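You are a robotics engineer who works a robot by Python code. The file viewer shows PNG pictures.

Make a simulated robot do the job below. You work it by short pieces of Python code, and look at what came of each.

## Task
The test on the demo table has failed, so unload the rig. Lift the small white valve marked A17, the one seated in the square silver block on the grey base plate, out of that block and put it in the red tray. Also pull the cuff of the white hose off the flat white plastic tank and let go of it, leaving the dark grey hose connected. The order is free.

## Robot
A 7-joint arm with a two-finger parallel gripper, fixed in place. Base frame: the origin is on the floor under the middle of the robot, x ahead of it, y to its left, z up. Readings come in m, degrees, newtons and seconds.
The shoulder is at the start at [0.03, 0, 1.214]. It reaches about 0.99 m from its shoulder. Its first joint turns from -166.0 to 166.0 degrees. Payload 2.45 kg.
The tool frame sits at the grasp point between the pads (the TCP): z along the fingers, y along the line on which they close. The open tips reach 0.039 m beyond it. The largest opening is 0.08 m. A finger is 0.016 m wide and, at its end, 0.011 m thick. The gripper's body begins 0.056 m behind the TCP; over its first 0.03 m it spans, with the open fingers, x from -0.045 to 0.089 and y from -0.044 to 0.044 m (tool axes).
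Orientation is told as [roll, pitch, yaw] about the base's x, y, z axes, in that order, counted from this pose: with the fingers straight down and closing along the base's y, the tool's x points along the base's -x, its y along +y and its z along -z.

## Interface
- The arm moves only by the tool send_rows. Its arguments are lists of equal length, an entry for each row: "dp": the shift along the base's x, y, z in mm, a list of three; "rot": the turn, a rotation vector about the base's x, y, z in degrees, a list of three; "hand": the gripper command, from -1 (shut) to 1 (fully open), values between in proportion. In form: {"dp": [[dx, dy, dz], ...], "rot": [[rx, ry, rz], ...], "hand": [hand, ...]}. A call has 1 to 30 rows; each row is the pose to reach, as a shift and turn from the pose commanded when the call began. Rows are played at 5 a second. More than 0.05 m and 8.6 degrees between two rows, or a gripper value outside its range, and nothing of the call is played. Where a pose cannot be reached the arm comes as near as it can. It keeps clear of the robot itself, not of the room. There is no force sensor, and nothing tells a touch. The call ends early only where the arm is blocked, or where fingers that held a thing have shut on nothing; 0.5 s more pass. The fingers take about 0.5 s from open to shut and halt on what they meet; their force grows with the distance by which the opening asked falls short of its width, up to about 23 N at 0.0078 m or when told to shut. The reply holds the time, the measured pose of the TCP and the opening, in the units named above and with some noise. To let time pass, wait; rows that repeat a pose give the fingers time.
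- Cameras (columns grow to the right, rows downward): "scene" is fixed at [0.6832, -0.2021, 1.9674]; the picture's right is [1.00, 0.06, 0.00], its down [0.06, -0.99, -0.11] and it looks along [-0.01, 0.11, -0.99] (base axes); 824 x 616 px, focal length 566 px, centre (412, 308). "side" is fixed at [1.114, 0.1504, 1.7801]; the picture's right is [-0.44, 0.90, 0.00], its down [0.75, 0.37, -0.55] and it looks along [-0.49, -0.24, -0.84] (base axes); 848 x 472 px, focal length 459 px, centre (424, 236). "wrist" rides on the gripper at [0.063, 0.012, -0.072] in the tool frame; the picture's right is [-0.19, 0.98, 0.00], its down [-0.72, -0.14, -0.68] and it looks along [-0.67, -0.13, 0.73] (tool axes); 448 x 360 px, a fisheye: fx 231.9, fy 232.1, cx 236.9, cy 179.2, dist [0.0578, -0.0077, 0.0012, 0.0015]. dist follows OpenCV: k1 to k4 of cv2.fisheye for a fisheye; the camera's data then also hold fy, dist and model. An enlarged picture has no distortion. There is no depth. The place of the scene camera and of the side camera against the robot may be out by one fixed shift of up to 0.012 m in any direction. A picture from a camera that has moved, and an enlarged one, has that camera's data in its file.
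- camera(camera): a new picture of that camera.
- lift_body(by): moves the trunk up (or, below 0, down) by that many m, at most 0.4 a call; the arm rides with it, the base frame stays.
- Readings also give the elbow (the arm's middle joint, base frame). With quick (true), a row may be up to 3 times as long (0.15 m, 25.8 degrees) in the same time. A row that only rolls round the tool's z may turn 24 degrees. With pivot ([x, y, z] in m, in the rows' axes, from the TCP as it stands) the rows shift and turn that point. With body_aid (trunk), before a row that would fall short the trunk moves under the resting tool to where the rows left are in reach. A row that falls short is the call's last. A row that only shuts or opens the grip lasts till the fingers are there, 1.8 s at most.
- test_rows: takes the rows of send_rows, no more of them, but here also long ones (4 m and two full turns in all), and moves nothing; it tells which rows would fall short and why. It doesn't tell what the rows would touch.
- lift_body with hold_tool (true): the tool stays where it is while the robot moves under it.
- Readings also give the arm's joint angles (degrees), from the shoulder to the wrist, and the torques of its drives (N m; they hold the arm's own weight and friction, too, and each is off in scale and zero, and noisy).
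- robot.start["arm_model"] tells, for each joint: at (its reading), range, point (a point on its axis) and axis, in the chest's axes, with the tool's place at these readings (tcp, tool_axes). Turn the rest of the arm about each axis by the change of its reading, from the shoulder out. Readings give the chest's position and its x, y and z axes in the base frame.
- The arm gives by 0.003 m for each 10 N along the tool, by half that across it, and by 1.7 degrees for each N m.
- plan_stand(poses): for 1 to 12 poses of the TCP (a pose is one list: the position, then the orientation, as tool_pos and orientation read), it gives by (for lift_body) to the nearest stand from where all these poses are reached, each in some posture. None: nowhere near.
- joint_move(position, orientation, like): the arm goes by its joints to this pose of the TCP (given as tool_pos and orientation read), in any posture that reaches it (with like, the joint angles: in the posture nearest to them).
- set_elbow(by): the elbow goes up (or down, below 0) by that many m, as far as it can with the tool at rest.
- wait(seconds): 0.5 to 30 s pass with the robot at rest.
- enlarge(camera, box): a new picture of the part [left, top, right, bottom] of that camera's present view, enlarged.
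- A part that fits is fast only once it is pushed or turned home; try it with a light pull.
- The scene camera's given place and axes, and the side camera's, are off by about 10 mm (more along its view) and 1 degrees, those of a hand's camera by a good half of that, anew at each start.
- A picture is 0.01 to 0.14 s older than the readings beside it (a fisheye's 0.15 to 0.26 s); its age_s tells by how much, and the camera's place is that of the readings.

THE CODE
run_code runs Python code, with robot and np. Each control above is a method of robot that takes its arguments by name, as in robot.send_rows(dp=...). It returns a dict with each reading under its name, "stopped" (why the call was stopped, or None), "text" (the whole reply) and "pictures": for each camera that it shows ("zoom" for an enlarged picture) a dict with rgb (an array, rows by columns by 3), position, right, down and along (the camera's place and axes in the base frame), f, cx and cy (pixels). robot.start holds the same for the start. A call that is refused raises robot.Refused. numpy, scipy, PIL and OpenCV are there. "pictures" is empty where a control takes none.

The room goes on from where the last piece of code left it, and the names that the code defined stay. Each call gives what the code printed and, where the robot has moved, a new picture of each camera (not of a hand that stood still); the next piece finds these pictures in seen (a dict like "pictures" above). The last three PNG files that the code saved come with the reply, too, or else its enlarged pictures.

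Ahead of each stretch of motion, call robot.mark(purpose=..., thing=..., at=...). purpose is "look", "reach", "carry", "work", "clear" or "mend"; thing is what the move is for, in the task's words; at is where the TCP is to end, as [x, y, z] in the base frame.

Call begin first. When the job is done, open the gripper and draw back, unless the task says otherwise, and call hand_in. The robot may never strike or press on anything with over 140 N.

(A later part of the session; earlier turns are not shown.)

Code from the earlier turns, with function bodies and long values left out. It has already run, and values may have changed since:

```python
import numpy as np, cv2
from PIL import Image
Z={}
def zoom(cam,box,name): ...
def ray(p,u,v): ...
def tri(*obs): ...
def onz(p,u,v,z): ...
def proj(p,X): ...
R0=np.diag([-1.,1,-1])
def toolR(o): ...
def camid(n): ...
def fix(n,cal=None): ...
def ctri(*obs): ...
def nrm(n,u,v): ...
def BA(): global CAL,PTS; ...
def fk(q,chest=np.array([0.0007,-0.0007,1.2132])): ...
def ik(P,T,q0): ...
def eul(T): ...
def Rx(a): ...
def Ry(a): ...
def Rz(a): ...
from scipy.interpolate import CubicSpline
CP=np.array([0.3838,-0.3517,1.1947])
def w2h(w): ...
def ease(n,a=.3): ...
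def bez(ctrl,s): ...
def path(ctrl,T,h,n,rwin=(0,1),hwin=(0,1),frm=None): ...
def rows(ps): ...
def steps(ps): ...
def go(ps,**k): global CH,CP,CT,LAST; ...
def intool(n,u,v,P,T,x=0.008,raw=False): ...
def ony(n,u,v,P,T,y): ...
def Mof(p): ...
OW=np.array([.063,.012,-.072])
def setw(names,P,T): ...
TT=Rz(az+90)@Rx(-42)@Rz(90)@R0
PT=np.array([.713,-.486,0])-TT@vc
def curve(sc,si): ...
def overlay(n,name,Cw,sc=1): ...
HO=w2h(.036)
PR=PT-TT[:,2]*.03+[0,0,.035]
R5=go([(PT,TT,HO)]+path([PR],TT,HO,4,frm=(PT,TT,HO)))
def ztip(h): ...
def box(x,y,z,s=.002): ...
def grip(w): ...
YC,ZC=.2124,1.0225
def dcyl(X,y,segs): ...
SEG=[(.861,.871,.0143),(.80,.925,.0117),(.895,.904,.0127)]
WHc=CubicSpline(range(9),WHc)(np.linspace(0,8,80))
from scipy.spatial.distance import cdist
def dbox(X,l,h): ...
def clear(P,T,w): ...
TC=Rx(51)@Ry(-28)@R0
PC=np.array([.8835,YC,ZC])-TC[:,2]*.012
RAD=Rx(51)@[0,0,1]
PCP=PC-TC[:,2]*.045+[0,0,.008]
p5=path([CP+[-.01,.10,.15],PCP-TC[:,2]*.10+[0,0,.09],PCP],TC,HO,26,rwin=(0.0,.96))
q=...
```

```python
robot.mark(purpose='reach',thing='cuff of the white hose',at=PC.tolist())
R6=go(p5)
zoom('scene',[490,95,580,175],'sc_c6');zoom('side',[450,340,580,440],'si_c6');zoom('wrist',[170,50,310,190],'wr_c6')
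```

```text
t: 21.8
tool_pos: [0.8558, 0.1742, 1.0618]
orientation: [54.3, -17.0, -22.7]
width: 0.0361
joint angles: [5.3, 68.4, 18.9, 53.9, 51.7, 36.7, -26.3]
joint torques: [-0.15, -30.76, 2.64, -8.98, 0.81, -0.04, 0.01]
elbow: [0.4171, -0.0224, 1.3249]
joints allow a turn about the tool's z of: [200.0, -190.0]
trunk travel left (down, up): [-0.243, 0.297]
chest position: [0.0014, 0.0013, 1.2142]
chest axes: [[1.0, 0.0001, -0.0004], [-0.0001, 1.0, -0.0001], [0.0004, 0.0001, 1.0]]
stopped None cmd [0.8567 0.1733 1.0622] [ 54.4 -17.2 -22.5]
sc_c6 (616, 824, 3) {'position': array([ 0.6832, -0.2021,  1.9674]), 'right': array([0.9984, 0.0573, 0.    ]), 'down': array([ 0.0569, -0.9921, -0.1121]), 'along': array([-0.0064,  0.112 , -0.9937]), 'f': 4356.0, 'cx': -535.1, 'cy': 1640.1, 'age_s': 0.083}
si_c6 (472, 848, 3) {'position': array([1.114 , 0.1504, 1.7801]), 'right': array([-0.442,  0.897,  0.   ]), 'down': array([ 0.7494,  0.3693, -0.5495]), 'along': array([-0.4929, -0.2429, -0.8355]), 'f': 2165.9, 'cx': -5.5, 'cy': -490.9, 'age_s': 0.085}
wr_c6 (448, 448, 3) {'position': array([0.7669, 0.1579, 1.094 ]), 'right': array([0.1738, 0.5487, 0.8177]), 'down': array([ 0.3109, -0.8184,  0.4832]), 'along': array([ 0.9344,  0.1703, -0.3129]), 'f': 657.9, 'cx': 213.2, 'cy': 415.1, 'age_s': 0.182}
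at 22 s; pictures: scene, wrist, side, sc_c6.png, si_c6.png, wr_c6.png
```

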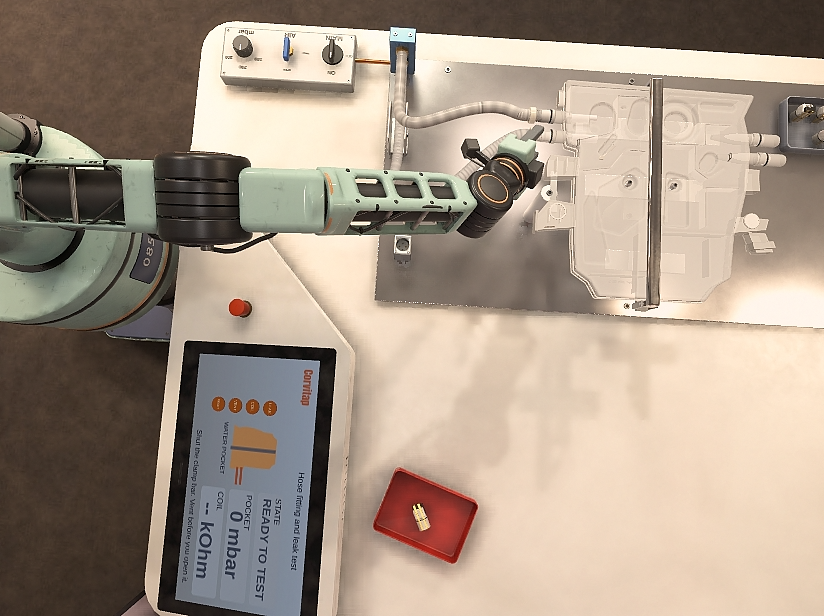

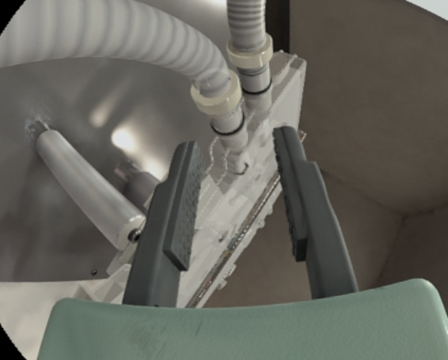

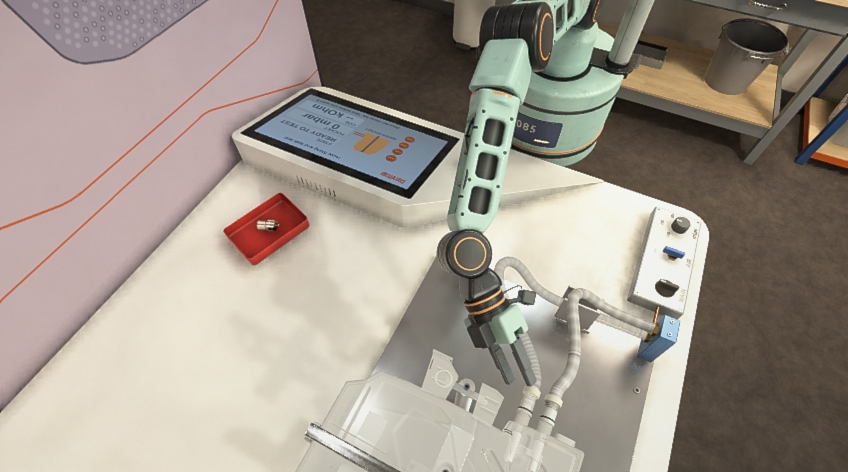

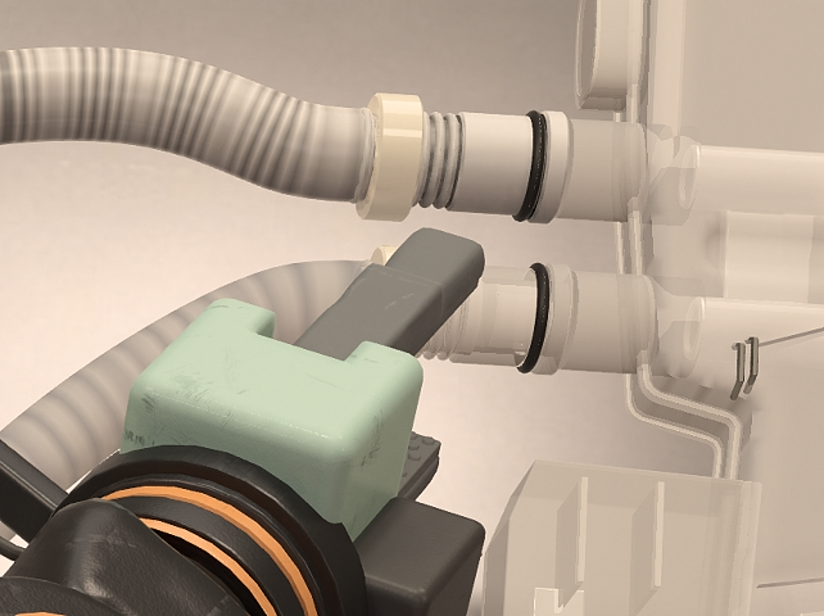

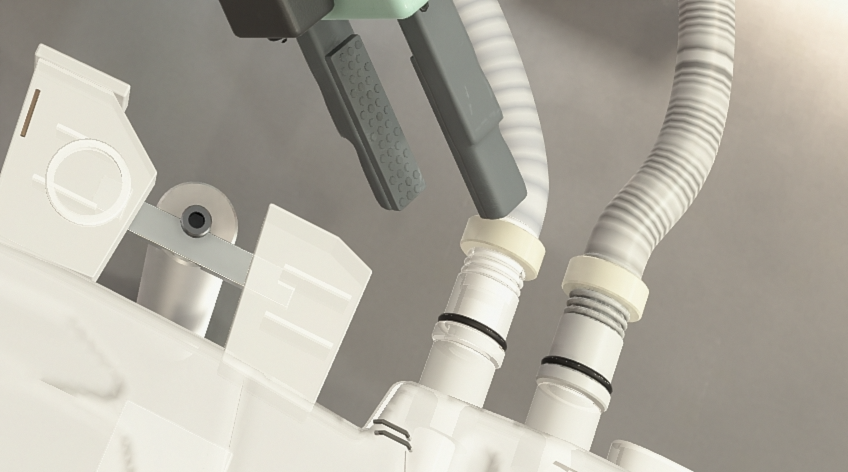

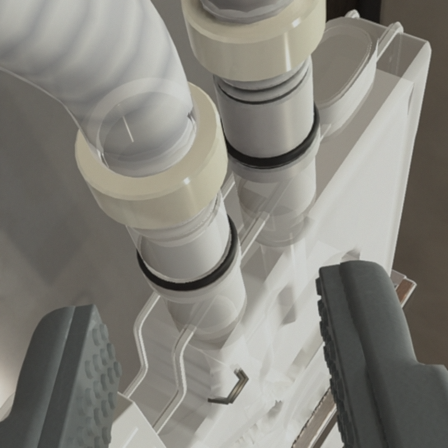

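```python
Pfk=fk(R6['joint angles'],np.array(R6['chest position']))[0];print(Pfk,R6['tool_pos'],Z['wr_c6']['position']-TC@OW,CP)
P6b=(CP+np.array(R6['tool_pos'])+Z['wr_c6']['position']-TC@OW)/3;setw(['wr_c6'],P6b,TC)
def ov2(n,P,T,w,sc=2,c=None,crop=None):
    im=cv2.resize(Z[n]['rgb'],None,fx=sc,fy=sc,interpolation=cv2.INTER_CUBIC).copy();f=fix(n);c=np.zeros(3) if c is None else c
    def pl(X,col): cv2.polylines(im,[np.int32(np.array([proj(f,x) for x in X])*sc*16)],True,col,1,cv2.LINE_AA,4)
    a=np.linspace(0,2*np.pi,60)
    for y in (YC,YC+.036):
        for x,r in ((.861,.0142),(.871,.0142),(.897,.0125)): pl([c+[x,y+r*np.cos(t),ZC+r*np.sin(t)] for t in a],(0,200,0))
    h=w/2;z=ztip(h)
    for s in (1,-1):
        pl([P+T@[x,s*y,z] for x,y in ((-.008,h),(.008,h),(.008,h+.011),(-.008,h+.011))],(255,0,0))
        pl([P+T@[x,s*h,zz] for x,zz in ((-.008,z),(.008,z),(.008,z-.055),(-.008,z-.055))],(255,0,0))
    return im
Image.fromarray(ov2('wr_c6',P6b,TC,.036)).save('o1.png');Image.fromarray(ov2('sc_c6',P6b,TC,.036)[150:1050,500:1300]).save('o2.png');Image.fromarray(ov2('si_c6',P6b,TC,.036)[:900,550:1400]).save('o3.png')
```

```text
[0.85665958 0.17656473 1.06314954] [0.8558, 0.1742, 1.0618] [0.85632765 0.17676764 1.06328018] [0.85674012 0.17328779 1.06217244]
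at 22 s; pictures: o1.png, o2.png, o3.png
```

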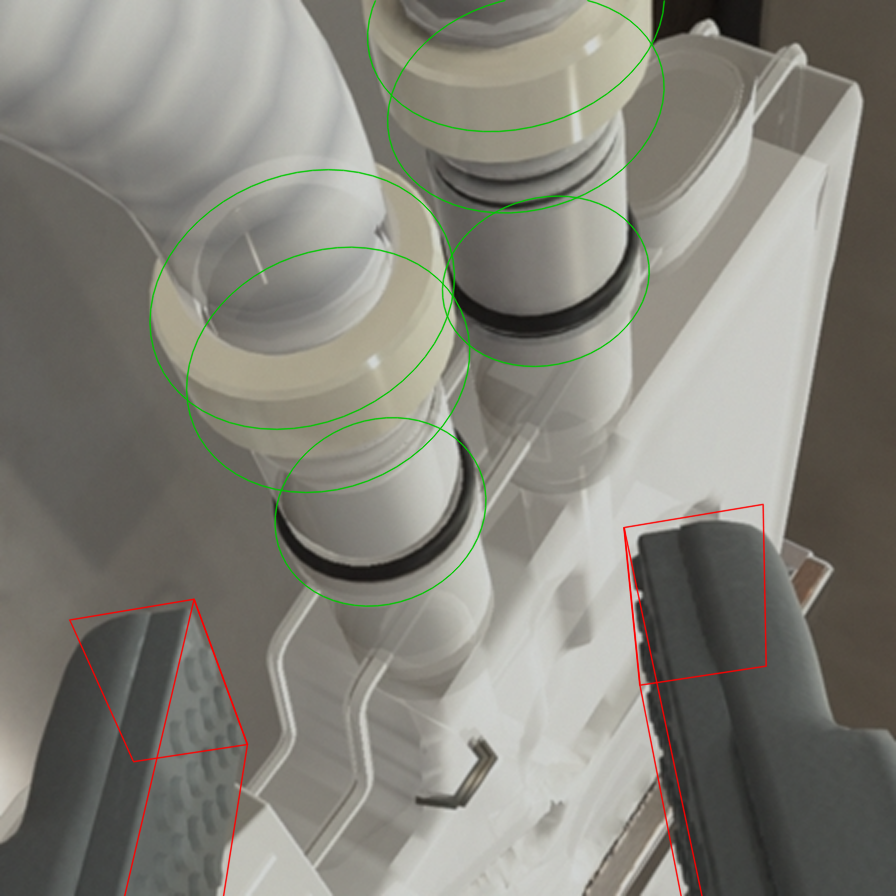

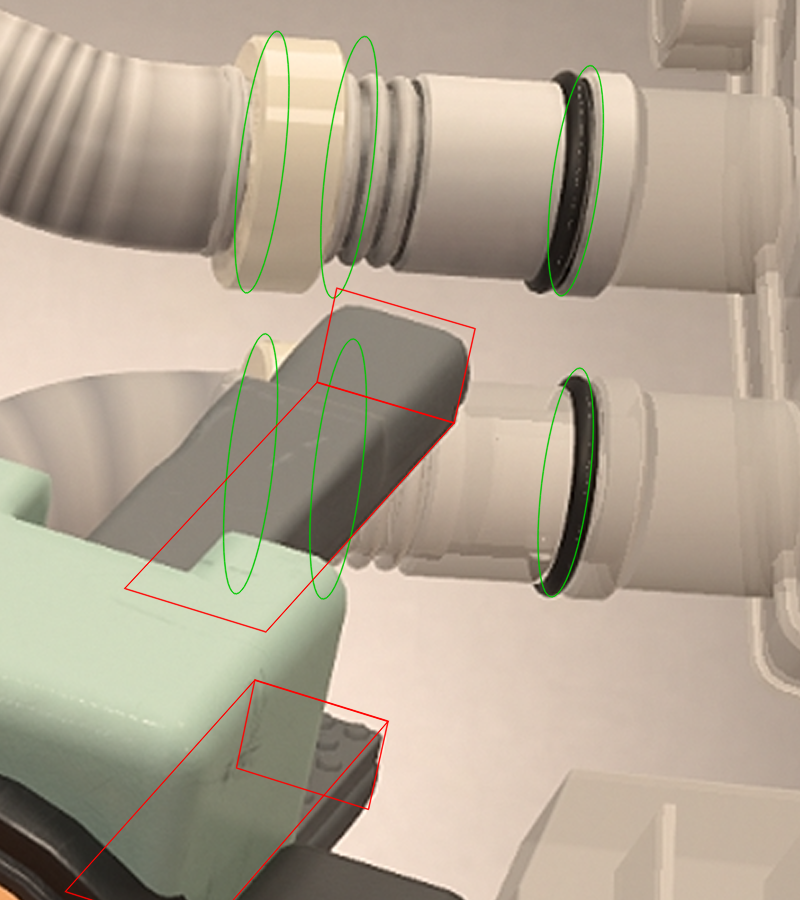

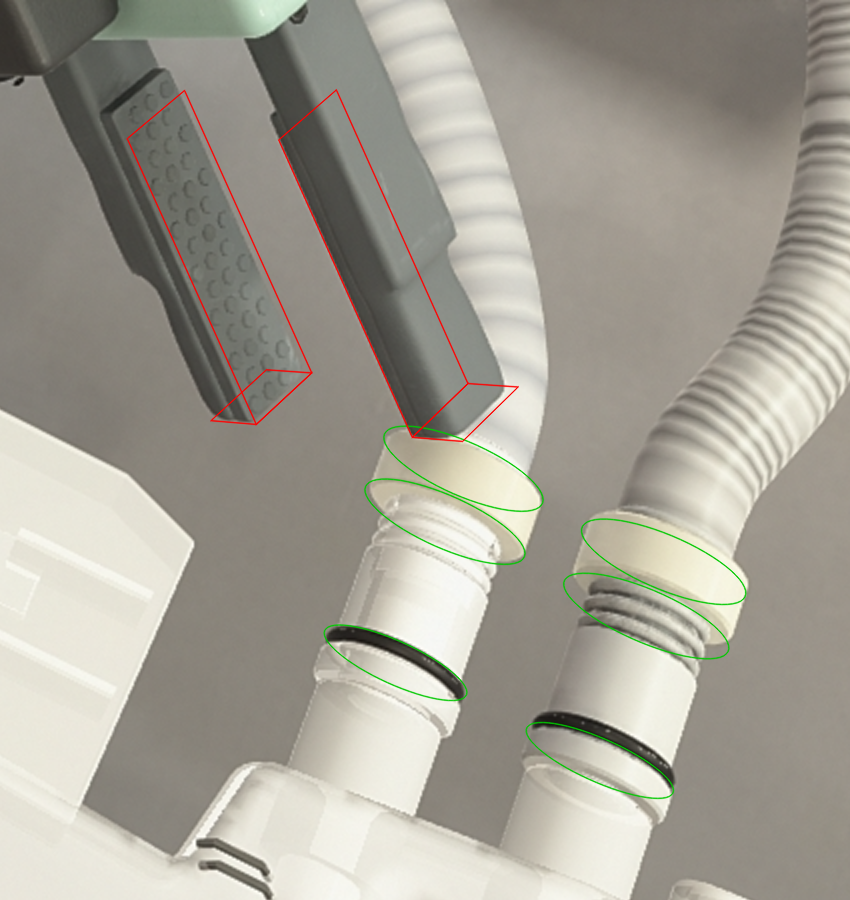

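```python
PC=np.array([.8838,YC,ZC])-TC[:,2]*.012-RAD*.0008
p6=path([PC+RAD*.014-[.004,0,0],PC],TC,HO,7)
for p,T,h in p6: print(clear(p,T,.036))
robot.mark(purpose='reach',thing='cuff of the white hose',at=PC.tolist())
R7=go(p6+[(PC,TC,-1)])
zoom('scene',[500,95,580,165],'sc_c7');zoom('side',[470,355,580,445],'si_c7');zoom('wrist',[170,70,310,210],'wr_c7')
```

```text
{'grey': 41.5, 'collar': 16.1, 'ring': 30.8, 'hose': 20.8, 'tab': 13.2, 'tab2': 24.2, 'post': 38.1}
{'grey': 34.3, 'collar': 10.4, 'ring': 23.6, 'hose': 17.2, 'tab': 12.2, 'tab2': 18.3, 'post': 35.8}
{'grey': 26.2, 'collar': 5.3, 'ring': 16.2, 'hose': 15.7, 'tab': 10.0, 'tab2': 14.8, 'post': 34.7}
{'grey': 18.4, 'collar': 4.0, 'ring': 9.8, 'hose': 15.7, 'tab': 9.8, 'tab2': 14.4, 'post': 33.9}
{'grey': 12.1, 'collar': 4.5, 'ring': 5.7, 'hose': 10.7, 'tab': 9.8, 'tab2': 14.5, 'post': 28.7}
{'grey': 4.6, 'collar': 4.5, 'ring': 5.4, 'hose': 6.6, 'tab': 9.9, 'tab2': 15.2, 'post': 22.7}
{'grey': 1.4, 'collar': 4.3, 'ring': 5.6, 'hose': 5.0, 'tab': 9.4, 'tab2': 15.7, 'post': 20.4}
t: 24.2
tool_pos: [0.8782, 0.2046, 1.0278]
orientation: [54.3, -17.1, -22.7]
width: 0.023
joint angles: [0.4, 76.5, 16.3, 41.1, 49.7, 38.6, -21.0]
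joint torques: [-0.42, -32.19, 2.02, -9.46, 0.91, -0.01, 0.01]
elbow: [0.4325, 0.0095, 1.2726]
joints allow a turn about the tool's z of: [200.0, -180.0]
trunk travel left (down, up): [-0.243, 0.297]
chest position: [0.0015, 0.0013, 1.2142]
chest axes: [[1.0, 0.0001, -0.0005], [-0.0001, 1.0, -0.0001], [0.0005, 0.0001, 1.0]]
stopped None cmd [0.8782 0.2048 1.0287] [ 54.4 -17.2 -22.5]
sc_c7 (616, 824, 3) {'position': array([ 0.6832, -0.2021,  1.9674]), 'right': array([0.9984, 0.0573, 0.    ]), 'down': array([ 0.0569, -0.9921, -0.1121]), 'along': array([-0.0064,  0.112 , -0.9937]), 'f': 4978.3, 'cx': -714.4, 'cy': 1874.4, 'age_s': 0.078}
si_c7 (472, 848, 3) {'position': array([1.114 , 0.1504, 1.7801]), 'right': array([-0.442,  0.897,  0.   ]), 'down': array([ 0.7494,  0.3693, -0.5495]), 'along': array([-0.4929, -0.2429, -0.8355]), 'f': 2406.6, 'cx': -105.7, 'cy': -624.1, 'age_s': 0.08}
wr_c7 (448, 448, 3) {'position': array([0.7904, 0.1864, 1.0593]), 'right': array([0.1739, 0.55  , 0.8169]), 'down': array([ 0.3126, -0.8175,  0.4837]), 'along': array([ 0.9339,  0.1712, -0.3141]), 'f': 677.2, 'cx': 213.3, 'cy': 352.3, 'age_s': 0.21}
at 24 s; pictures: scene, wrist, side, sc_c7.png, si_c7.png, wr_c7.png
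```

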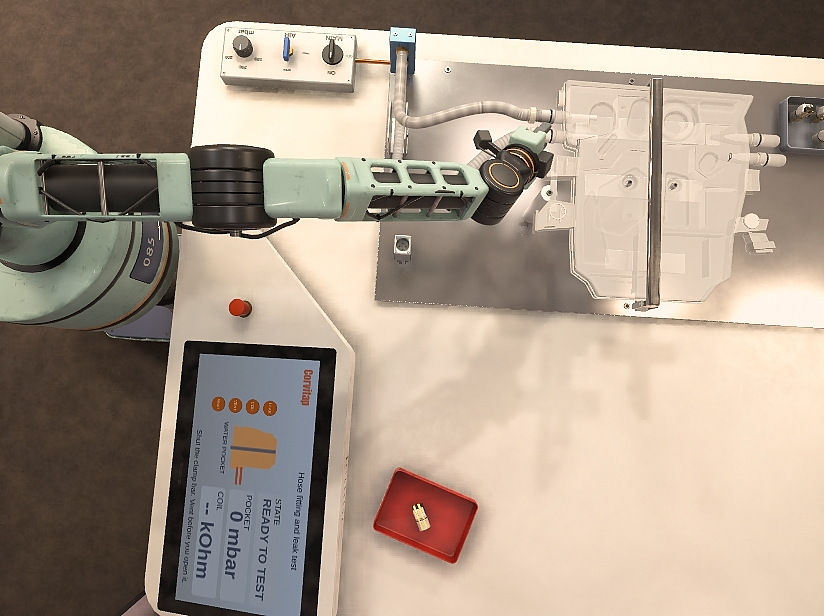

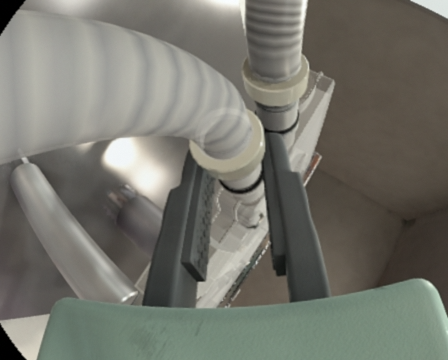

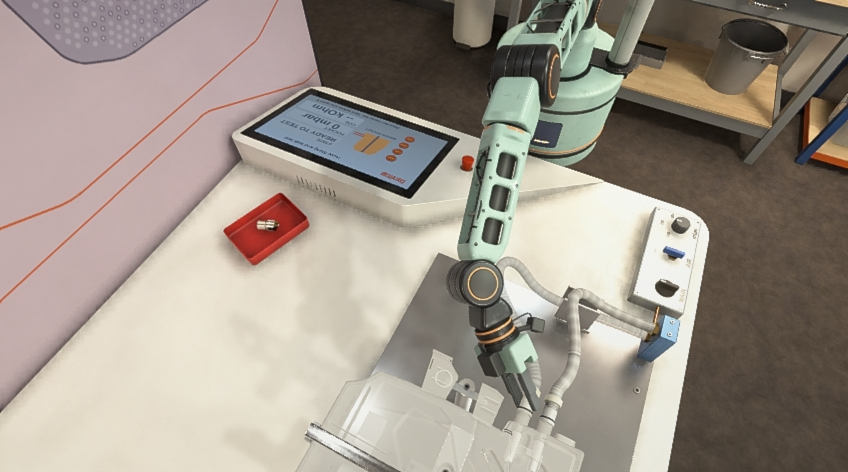

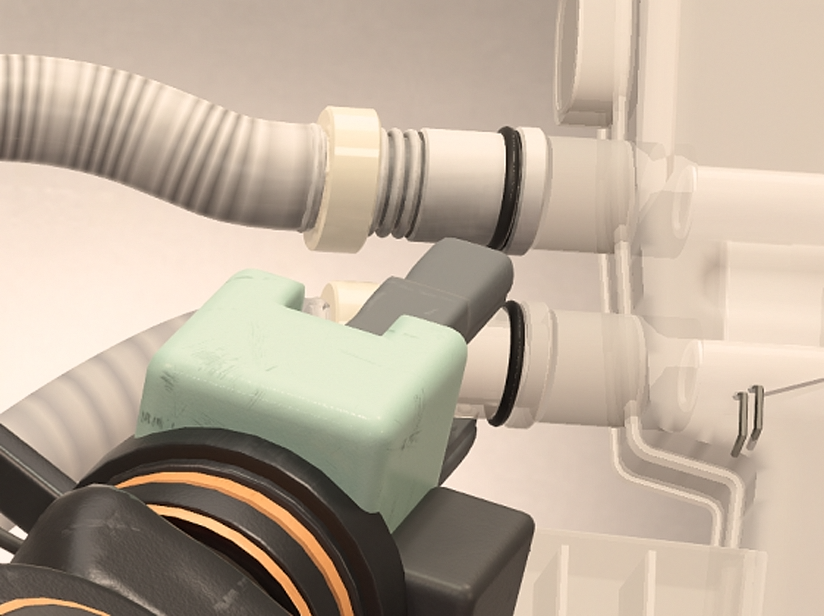

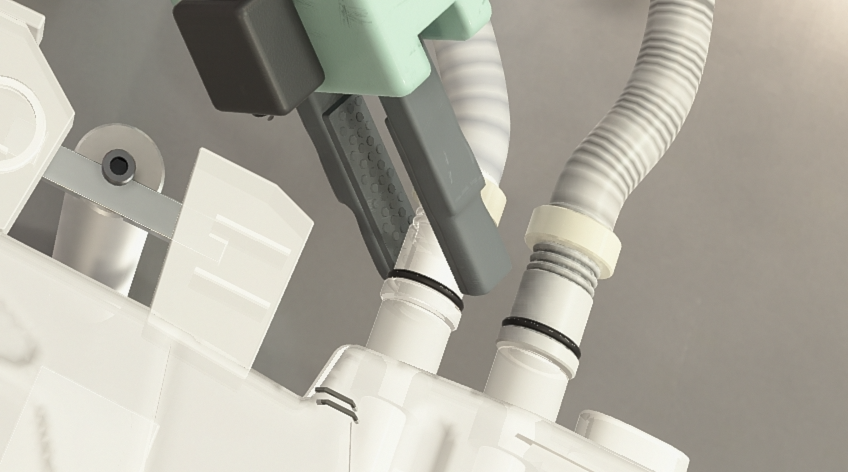

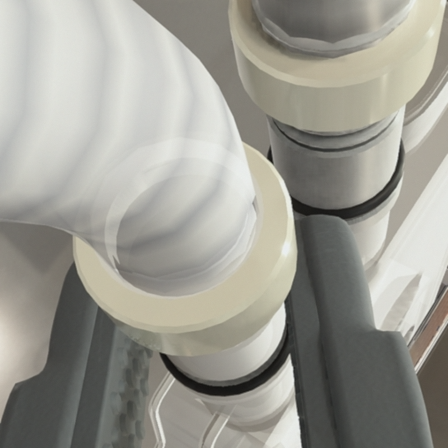

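```python
robot.mark(purpose='work',thing='cuff of the white hose',at=(PC-[.022,0,0]).tolist())
R8=go([(PC-[d/1000,0,0],TC,-1) for d in (1.5,4,7,10.5,14,18,22)])
zoom('scene',[500,95,580,165],'sc_c8');zoom('side',[470,355,580,445],'si_c8');zoom('wrist',[170,70,310,210],'wr_c8')
```

```text
t: 26.8
tool_pos: [0.8559, 0.2057, 1.0296]
orientation: [54.3, -17.1, -22.7]
width: 0.023
joint angles: [3.1, 72.2, 20.0, 51.7, 51.8, 34.0, -27.2]
joint torques: [-0.01, -30.97, 2.64, -9.04, 0.75, 0.19, 0.04]
elbow: [0.4289, -0.008, 1.3056]
joints allow a turn about the tool's z of: [200.0, -190.0]
trunk travel left (down, up): [-0.243, 0.297]
chest position: [0.0015, 0.0012, 1.2142]
chest axes: [[1.0, 0.0001, -0.0005], [-0.0001, 1.0, 0.0], [0.0005, 0.0, 1.0]]
stopped None cmd [0.8562 0.2048 1.0287] [ 54.4 -17.2 -22.5]
sc_c8 (616, 824, 3) {'position': array([ 0.6832, -0.2021,  1.9674]), 'right': array([0.9984, 0.0573, 0.    ]), 'down': array([ 0.0569, -0.9921, -0.1121]), 'along': array([-0.0064,  0.112 , -0.9937]), 'f': 4978.3, 'cx': -714.4, 'cy': 1874.4, 'age_s': 0.073}
si_c8 (472, 848, 3) {'position': array([1.114 , 0.1504, 1.7801]), 'right': array([-0.442,  0.897,  0.   ]), 'down': array([ 0.7494,  0.3693, -0.5495]), 'along': array([-0.4929, -0.2429, -0.8355]), 'f': 2406.6, 'cx': -105.7, 'cy': -624.1, 'age_s': 0.075}
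wr_c8 (448, 448, 3) {'position': array([0.7675, 0.1869, 1.0609]), 'right': array([0.1729, 0.5467, 0.8192]), 'down': array([ 0.313 , -0.8192,  0.4806]), 'along': array([ 0.9339,  0.1734, -0.3128]), 'f': 677.2, 'cx': 213.3, 'cy': 352.3, 'age_s': 0.205}
at 27 s; pictures: scene, wrist, side, sc_c8.png, si_c8.png, wr_c8.png
```

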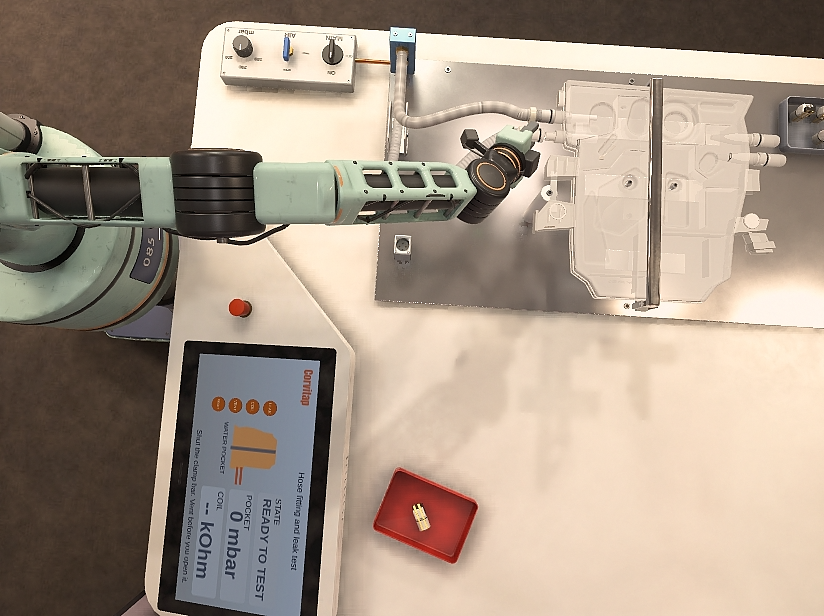

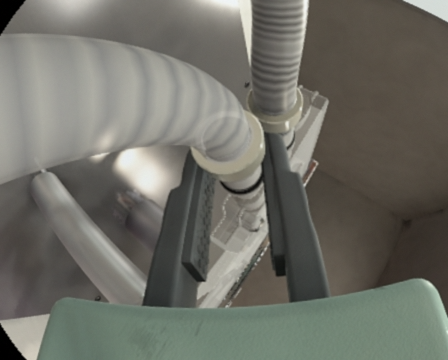

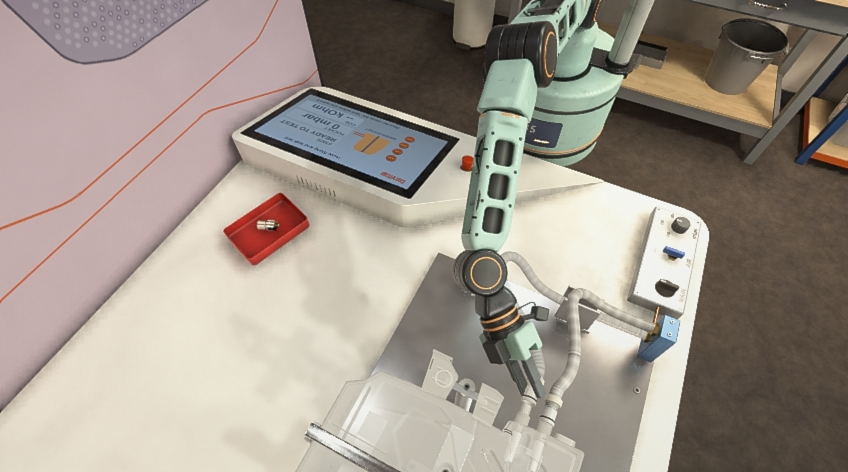

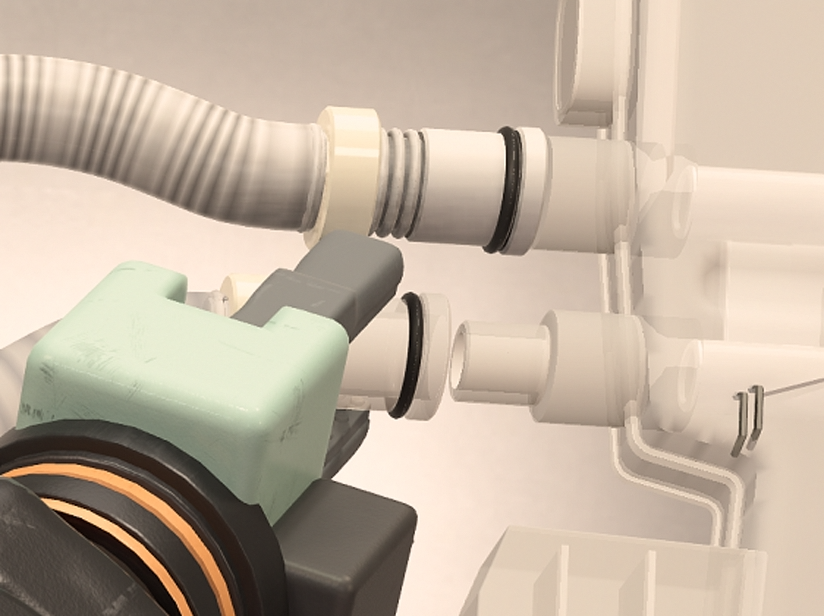

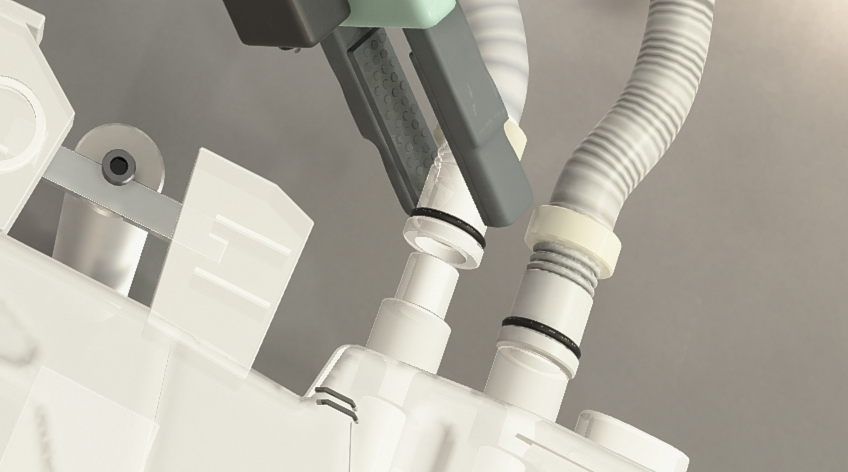

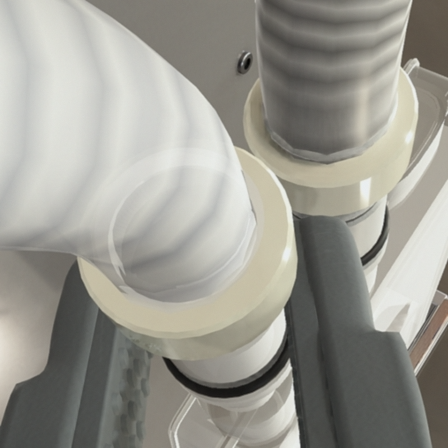

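```python
TD=Ry(15)@TC
PD=np.array([.835,.19,.900])-TD[:,2]*.012
p9=path([CP+[-.035,-.008,0],PD],TD,-1,10,rwin=(.15,1))
q=np.array(R8['joint angles'])
G=np.vstack(list(grip(.04).values()))
for p,T,h in p9:
    q,e=ik(p,T,q);c=clear(p,T,.023);print(p.round(3),q.round(0),{k:c[k] for k in('grey','tab','tab2','post')},'low',(G@T.T+p)[:,2].min().round(3))
t=robot.test_rows(**rows(p9))['text'];print(t,steps(p9))
if t.startswith('every'):
    robot.mark(purpose='carry',thing='cuff of the white hose',at=PD.tolist())
    R9=go(p9)
    zoom('scene',[370,70,600,270],'sc_c9');zoom('side',[430,240,640,450],'si_c9')
```

```text
[0.852 0.204 1.028] [  4.  72.  21.  53.  52.  33. -28.] {'grey': 5.3, 'tab': 34.7, 'tab2': 36.8, 'post': 40.3} low 0.988
[0.842 0.201 1.022] [  5.  71.  22.  57.  53.  32. -31.] {'grey': 5.7, 'tab': 41.1, 'tab2': 38.0, 'post': 47.5} low 0.982
[0.835 0.197 1.008] [  6.  71.  22.  58.  53.  32. -31.] {'grey': 11.7, 'tab': 43.3, 'tab2': 38.8, 'post': 47.3} low 0.967
[0.831 0.194 0.991] [  5.  72.  21.  57.  53.  33. -29.] {'grey': 24.6, 'tab': 44.0, 'tab2': 38.9, 'post': 42.8} low 0.951
[0.83  0.191 0.975] [  5.  74.  19.  55.  52.  35. -27.] {'grey': 38.3, 'tab': 42.4, 'tab2': 37.7, 'post': 41.2} low 0.934
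[0.829 0.188 0.958] [  4.  76.  18.  53.  51.  37. -24.] {'grey': 50.1, 'tab': 40.5, 'tab2': 36.3, 'post': 39.1} low 0.917
[0.829 0.186 0.941] [  3.  78.  16.  50.  50.  39. -21.] {'grey': 54.4, 'tab': 38.0, 'tab2': 36.1, 'post': 36.3} low 0.9
[0.83  0.184 0.924] [  2.  81.  14.  46.  49.  42. -18.] {'grey': 61.1, 'tab': 39.7, 'tab2': 34.2, 'post': 32.9} low 0.884
[0.831 0.182 0.912] [  1.  83.  13.  42.  48.  44. -15.] {'grey': 67.5, 'tab': 43.9, 'tab2': 32.3, 'post': 30.2} low 0.872
[0.831 0.182 0.908] [  1.  84.  13.  41.  48.  45. -14.] {'grey': 70.2, 'tab': 45.8, 'tab2': 32.2, 'post': 29.2} low 0.868
every row is in reach (np.float64(0.0171), np.float64(2.2))
t: 29.2
tool_pos: [0.8309, 0.1815, 0.9068]
orientation: [48.6, -3.2, -21.4]
width: 0.023
joint angles: [1.2, 83.9, 13.2, 41.1, 47.3, 44.6, -13.8]
joint torques: [-0.67, -30.74, 1.5, -8.43, 0.68, 0.32, 0.04]
elbow: [0.4365, 0.0008, 1.2198]
joints allow a turn about the tool's z of: [190.0, -170.0]
trunk travel left (down, up): [-0.243, 0.297]
chest position: [0.0015, 0.0014, 1.2143]
chest axes: [[1.0, 0.0001, -0.0006], [-0.0001, 1.0, -0.0002], [0.0006, 0.0002, 1.0]]
stopped None cmd [0.8313 0.1818 0.9079] [ 48.8  -3.3 -21.4]
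sc_c9 (616, 824, 3) {'position': array([ 0.6832, -0.2021,  1.9674]), 'right': array([0.9984, 0.0573, 0.    ]), 'down': array([ 0.0569, -0.9921, -0.1121]), 'along': array([-0.0064,  0.112 , -0.9937]), 'f': 1742.4, 'cx': 187.2, 'cy': 733.0, 'age_s': 0.067}
si_c9 (472, 848, 3) {'position': array([1.114 , 0.1504, 1.7801]), 'right': array([-0.442,  0.897,  0.   ]), 'down': array([ 0.7494,  0.3693, -0.5495]), 'along': array([-0.4929, -0.2429, -0.8355]), 'f': 1031.4, 'cx': 174.5, 'cy': -9.0, 'age_s': 0.069}
at 29 s; pictures: scene, wrist, side, sc_c9.png, si_c9.png
```

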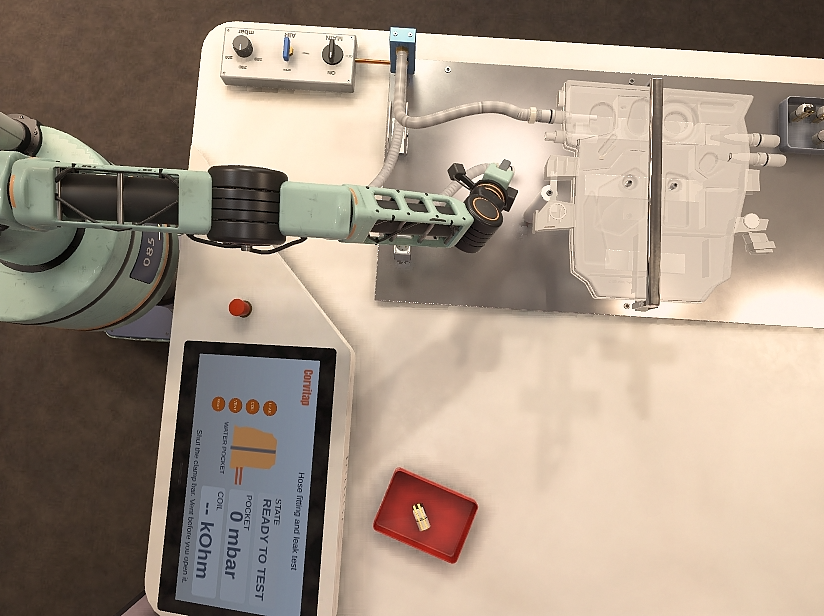

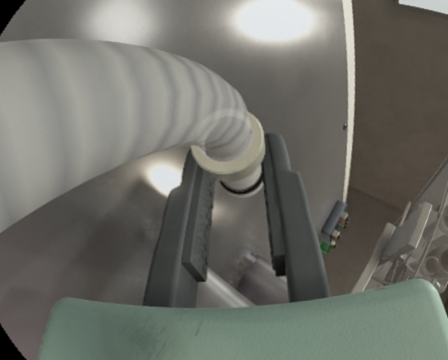

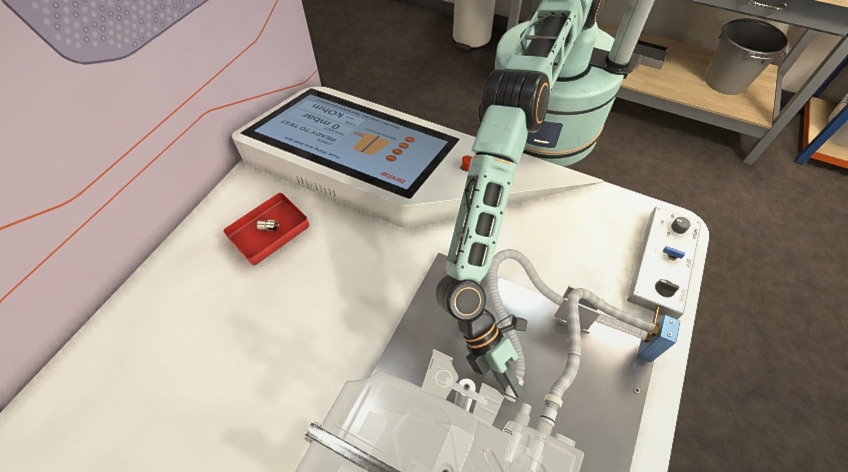

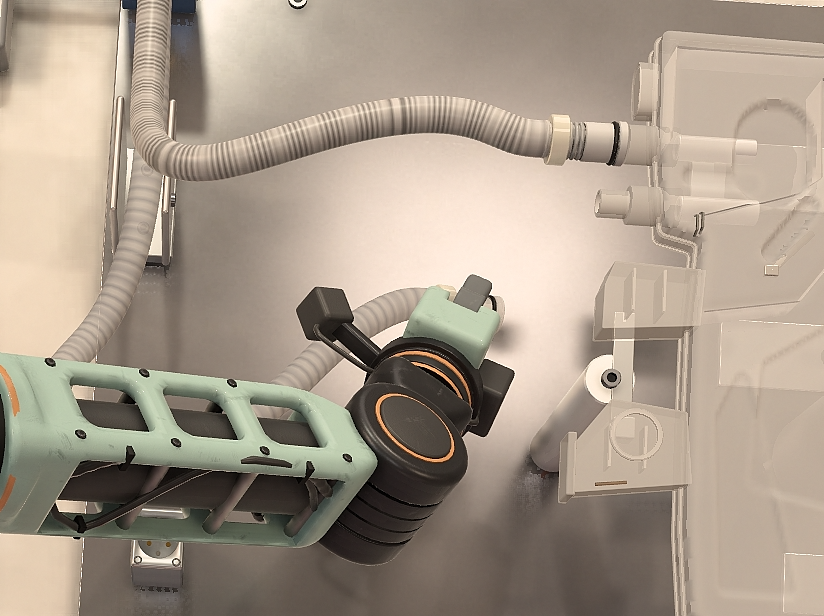

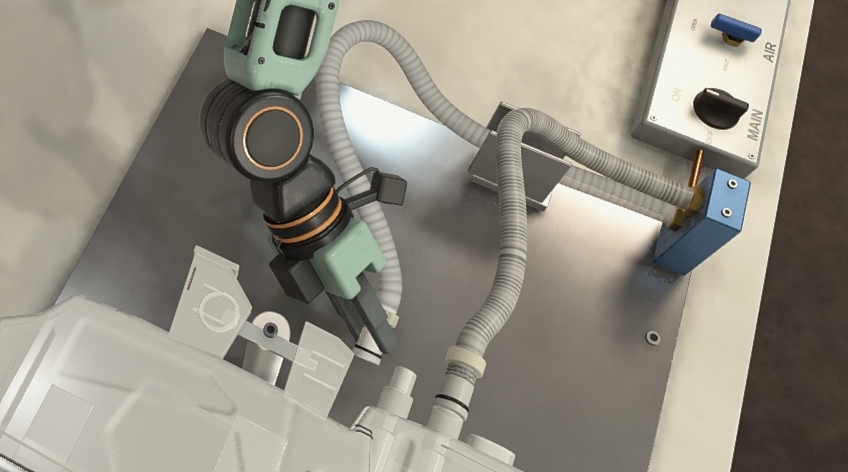

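```python
H1=w2h(.040)
PE=PD-TD[:,2]*.12+[0,-.01,.13]
p10=[(PD,TD,H1)]+path([PD-TD[:,2]*.11,PE],TD,1.0,12,hwin=(.03,.6),frm=(PD,TD,H1))
for p,T,h in p10:
    w=(h+1)*.04;c=clear(p,T,w);print(p.round(3),{k:c[k] for k in('grey','tab','tab2','post')},'low',(np.vstack(list(grip(w).values()))@T.T+p)[:,2].min().round(3))
t=robot.test_rows(**rows(p10))['text'];print(t,steps(p10))
if t.startswith('every'):
    robot.mark(purpose='clear',thing='cuff of the white hose',at=PE.tolist())
    R10=go(p10)
    zoom('scene',[370,70,600,270],'sc_c10');zoom('side',[430,240,640,450],'si_c10');zoom('scene',[360,455,495,575],'sc_t10')
```

```text
[0.831 0.182 0.908] {'grey': 70.2, 'tab': 45.8, 'tab2': 32.2, 'post': 29.2} low 0.868
[0.83  0.178 0.912] {'grey': 71.4, 'tab': 45.7, 'tab2': 32.1, 'post': 30.4} low 0.871
[0.825 0.168 0.922] {'grey': 76.1, 'tab': 45.6, 'tab2': 31.8, 'post': 34.8} low 0.88
[0.819 0.154 0.939] {'grey': 73.5, 'tab': 51.7, 'tab2': 30.9, 'post': 40.8} low 0.892
[0.813 0.141 0.959] {'grey': 68.1, 'tab': 58.6, 'tab2': 35.8, 'post': 47.1} low 0.908
[0.808 0.129 0.98 ] {'grey': 61.8, 'tab': 55.9, 'tab2': 40.9, 'post': 58.5} low 0.925
[0.804 0.118 1.003] {'grey': 61.2, 'tab': 57.0, 'tab2': 46.0, 'post': 65.6} low 0.943
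[0.8   0.109 1.026] {'grey': 67.1, 'tab': 58.9, 'tab2': 55.2, 'post': 67.2} low 0.962
[0.798 0.102 1.05 ] {'grey': 81.6, 'tab': 66.4, 'tab2': 65.9, 'post': 75.7} low 0.986
[0.796 0.096 1.074] {'grey': 99.0, 'tab': 78.5, 'tab2': 67.6, 'post': 78.7} low 1.01
[0.795 0.092 1.096] {'grey': 115.8, 'tab': 92.9, 'tab2': 68.8, 'post': 83.9} low 1.032
[0.794 0.09  1.111] {'grey': 127.3, 'tab': 96.4, 'tab2': 69.6, 'post': 89.9} low 1.047
[0.794 0.089 1.117] {'grey': 131.5, 'tab': 98.1, 'tab2': 70.4, 'post': 92.2} low 1.052
every row is in reach (np.float64(0.0251), np.float64(0.0))
t: 33.4
tool_pos: [0.7936, 0.0901, 1.1161]
orientation: [48.7, -3.3, -21.3]
width: 0.08
joint angles: [10.3, 56.8, 12.3, 64.2, 47.2, 51.7, -13.1]
joint torques: [-0.52, -29.31, 1.7, -8.73, 0.99, 0.04, 0.02]
elbow: [0.3864, -0.0569, 1.4048]
joints allow a turn about the tool's z of: [190.0, -210.0]
trunk travel left (down, up): [-0.243, 0.297]
chest position: [0.0004, -0.0009, 1.2135]
chest axes: [[1.0, 0.0001, -0.0004], [-0.0001, 1.0, 0.0], [0.0004, 0.0, 1.0]]
stopped None cmd [0.7941 0.0894 1.1169] [ 48.8  -3.3 -21.4]
sc_c10 (616, 824, 3) {'position': array([ 0.6832, -0.2021,  1.9674]), 'right': array([0.9984, 0.0573, 0.    ]), 'down': array([ 0.0569, -0.9921, -0.1121]), 'along': array([-0.0064,  0.112 , -0.9937]), 'f': 1742.4, 'cx': 187.2, 'cy': 733.0, 'age_s': 0.07}
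si_c10 (472, 848, 3) {'position': array([1.114 , 0.1504, 1.7801]), 'right': array([-0.442,  0.897,  0.   ]), 'down': array([ 0.7494,  0.3693, -0.5495]), 'along': array([-0.4929, -0.2429, -0.8355]), 'f': 1031.4, 'cx': 174.5, 'cy': -9.0, 'age_s': 0.072}
sc_t10 (616, 824, 3) {'position': array([ 0.6832, -0.2021,  1.9674]), 'right': array([0.9984, 0.0573, 0.    ]), 'down': array([ 0.0569, -0.9921, -0.1121]), 'along': array([-0.0064,  0.112 , -0.9937]), 'f': 2904.0, 'cx': 332.4, 'cy': -754.6, 'age_s': 0.07}
at 33 s; pictures: scene, wrist, side, sc_c10.png, si_c10.png, sc_t10.png
```

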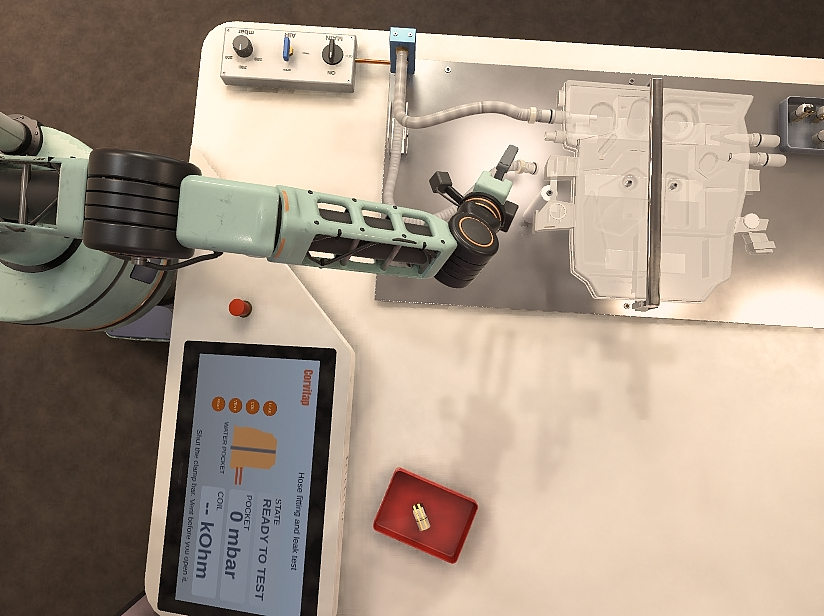

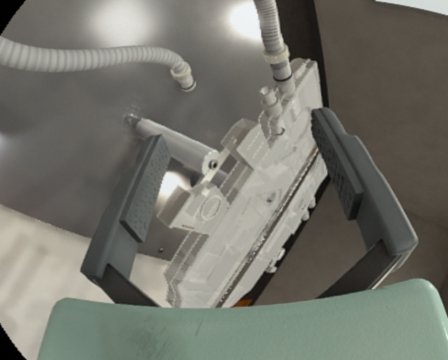

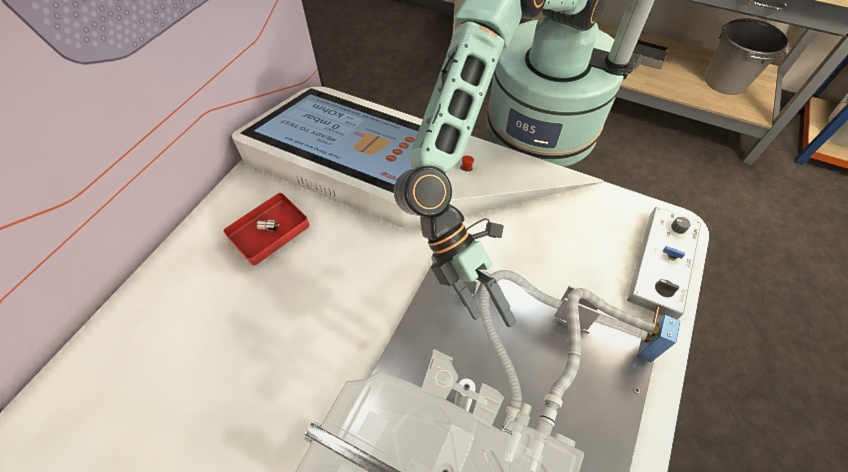

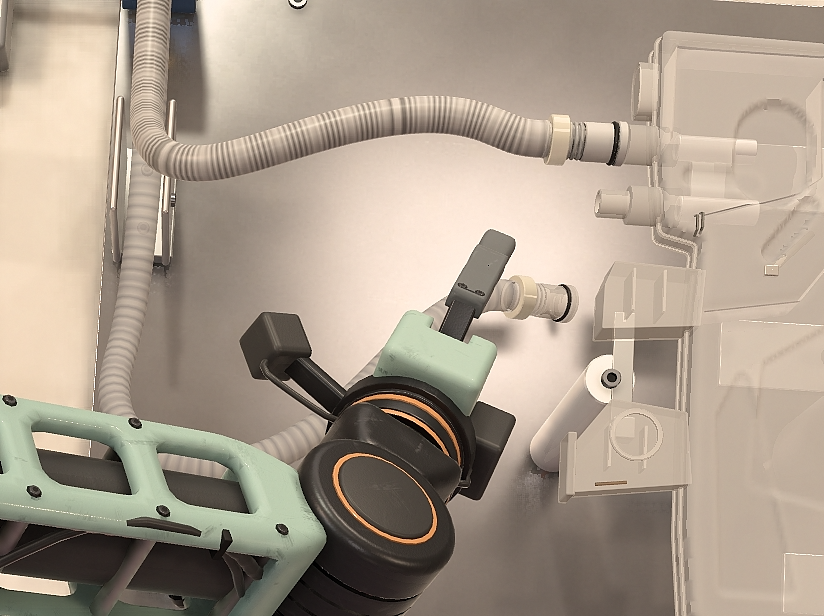

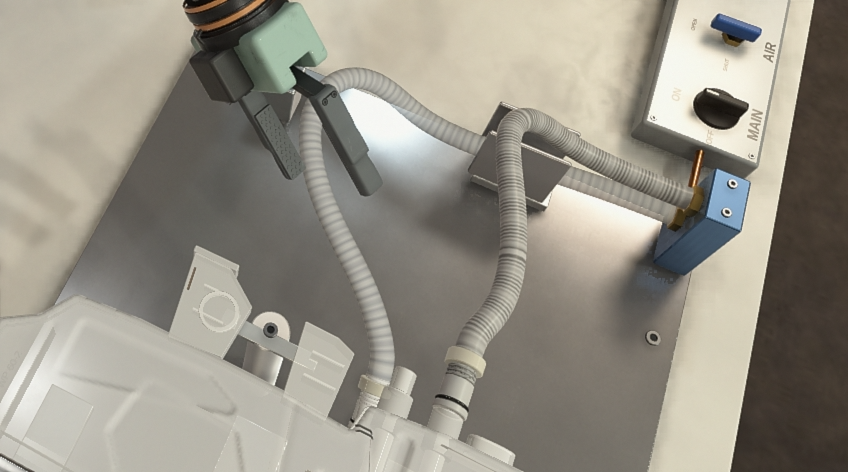

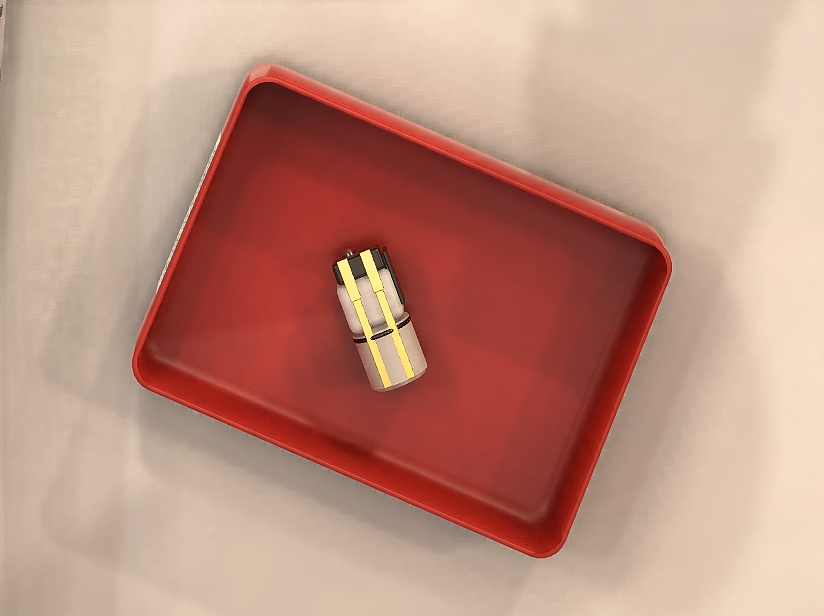

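```python
print('white collar',ctri(('sc_c10',521,297),('si_c10',374,388)))
zoom('scene',[505,85,595,160],'sc_cuffE');zoom('scene',[210,15,430,110],'sc_boxE');zoom('side',[235,80,465,205],'si_screenE')
```

```text
white collar (array([0.8711, 0.2053, 0.8868]), [0.5, 0.5])
sc_cuffE (616, 824, 3) {'position': array([ 0.6832, -0.2021,  1.9674]), 'right': array([0.9984, 0.0573, 0.    ]), 'down': array([ 0.0569, -0.9921, -0.1121]), 'along': array([-0.0064,  0.112 , -0.9937]), 'f': 4646.4, 'cx': -721.4, 'cy': 1831.6, 'age_s': 0.07}
sc_boxE (616, 824, 3) {'position': array([ 0.6832, -0.2021,  1.9674]), 'right': array([0.9984, 0.0573, 0.    ]), 'down': array([ 0.0569, -0.9921, -0.1121]), 'along': array([-0.0064,  0.112 , -0.9937]), 'f': 2118.9, 'cx': 756.6, 'cy': 1153.6, 'age_s': 0.07}
si_screenE (472, 848, 3) {'position': array([1.114 , 0.1504, 1.7801]), 'right': array([-0.442,  0.897,  0.   ]), 'down': array([ 0.7494,  0.3693, -0.5495]), 'along': array([-0.4929, -0.2429, -0.8355]), 'f': 1691.9, 'cx': 696.8, 'cy': 580.7, 'age_s': 0.072}
at 33 s; pictures: sc_cuffE.png, sc_boxE.png, si_screenE.png
```

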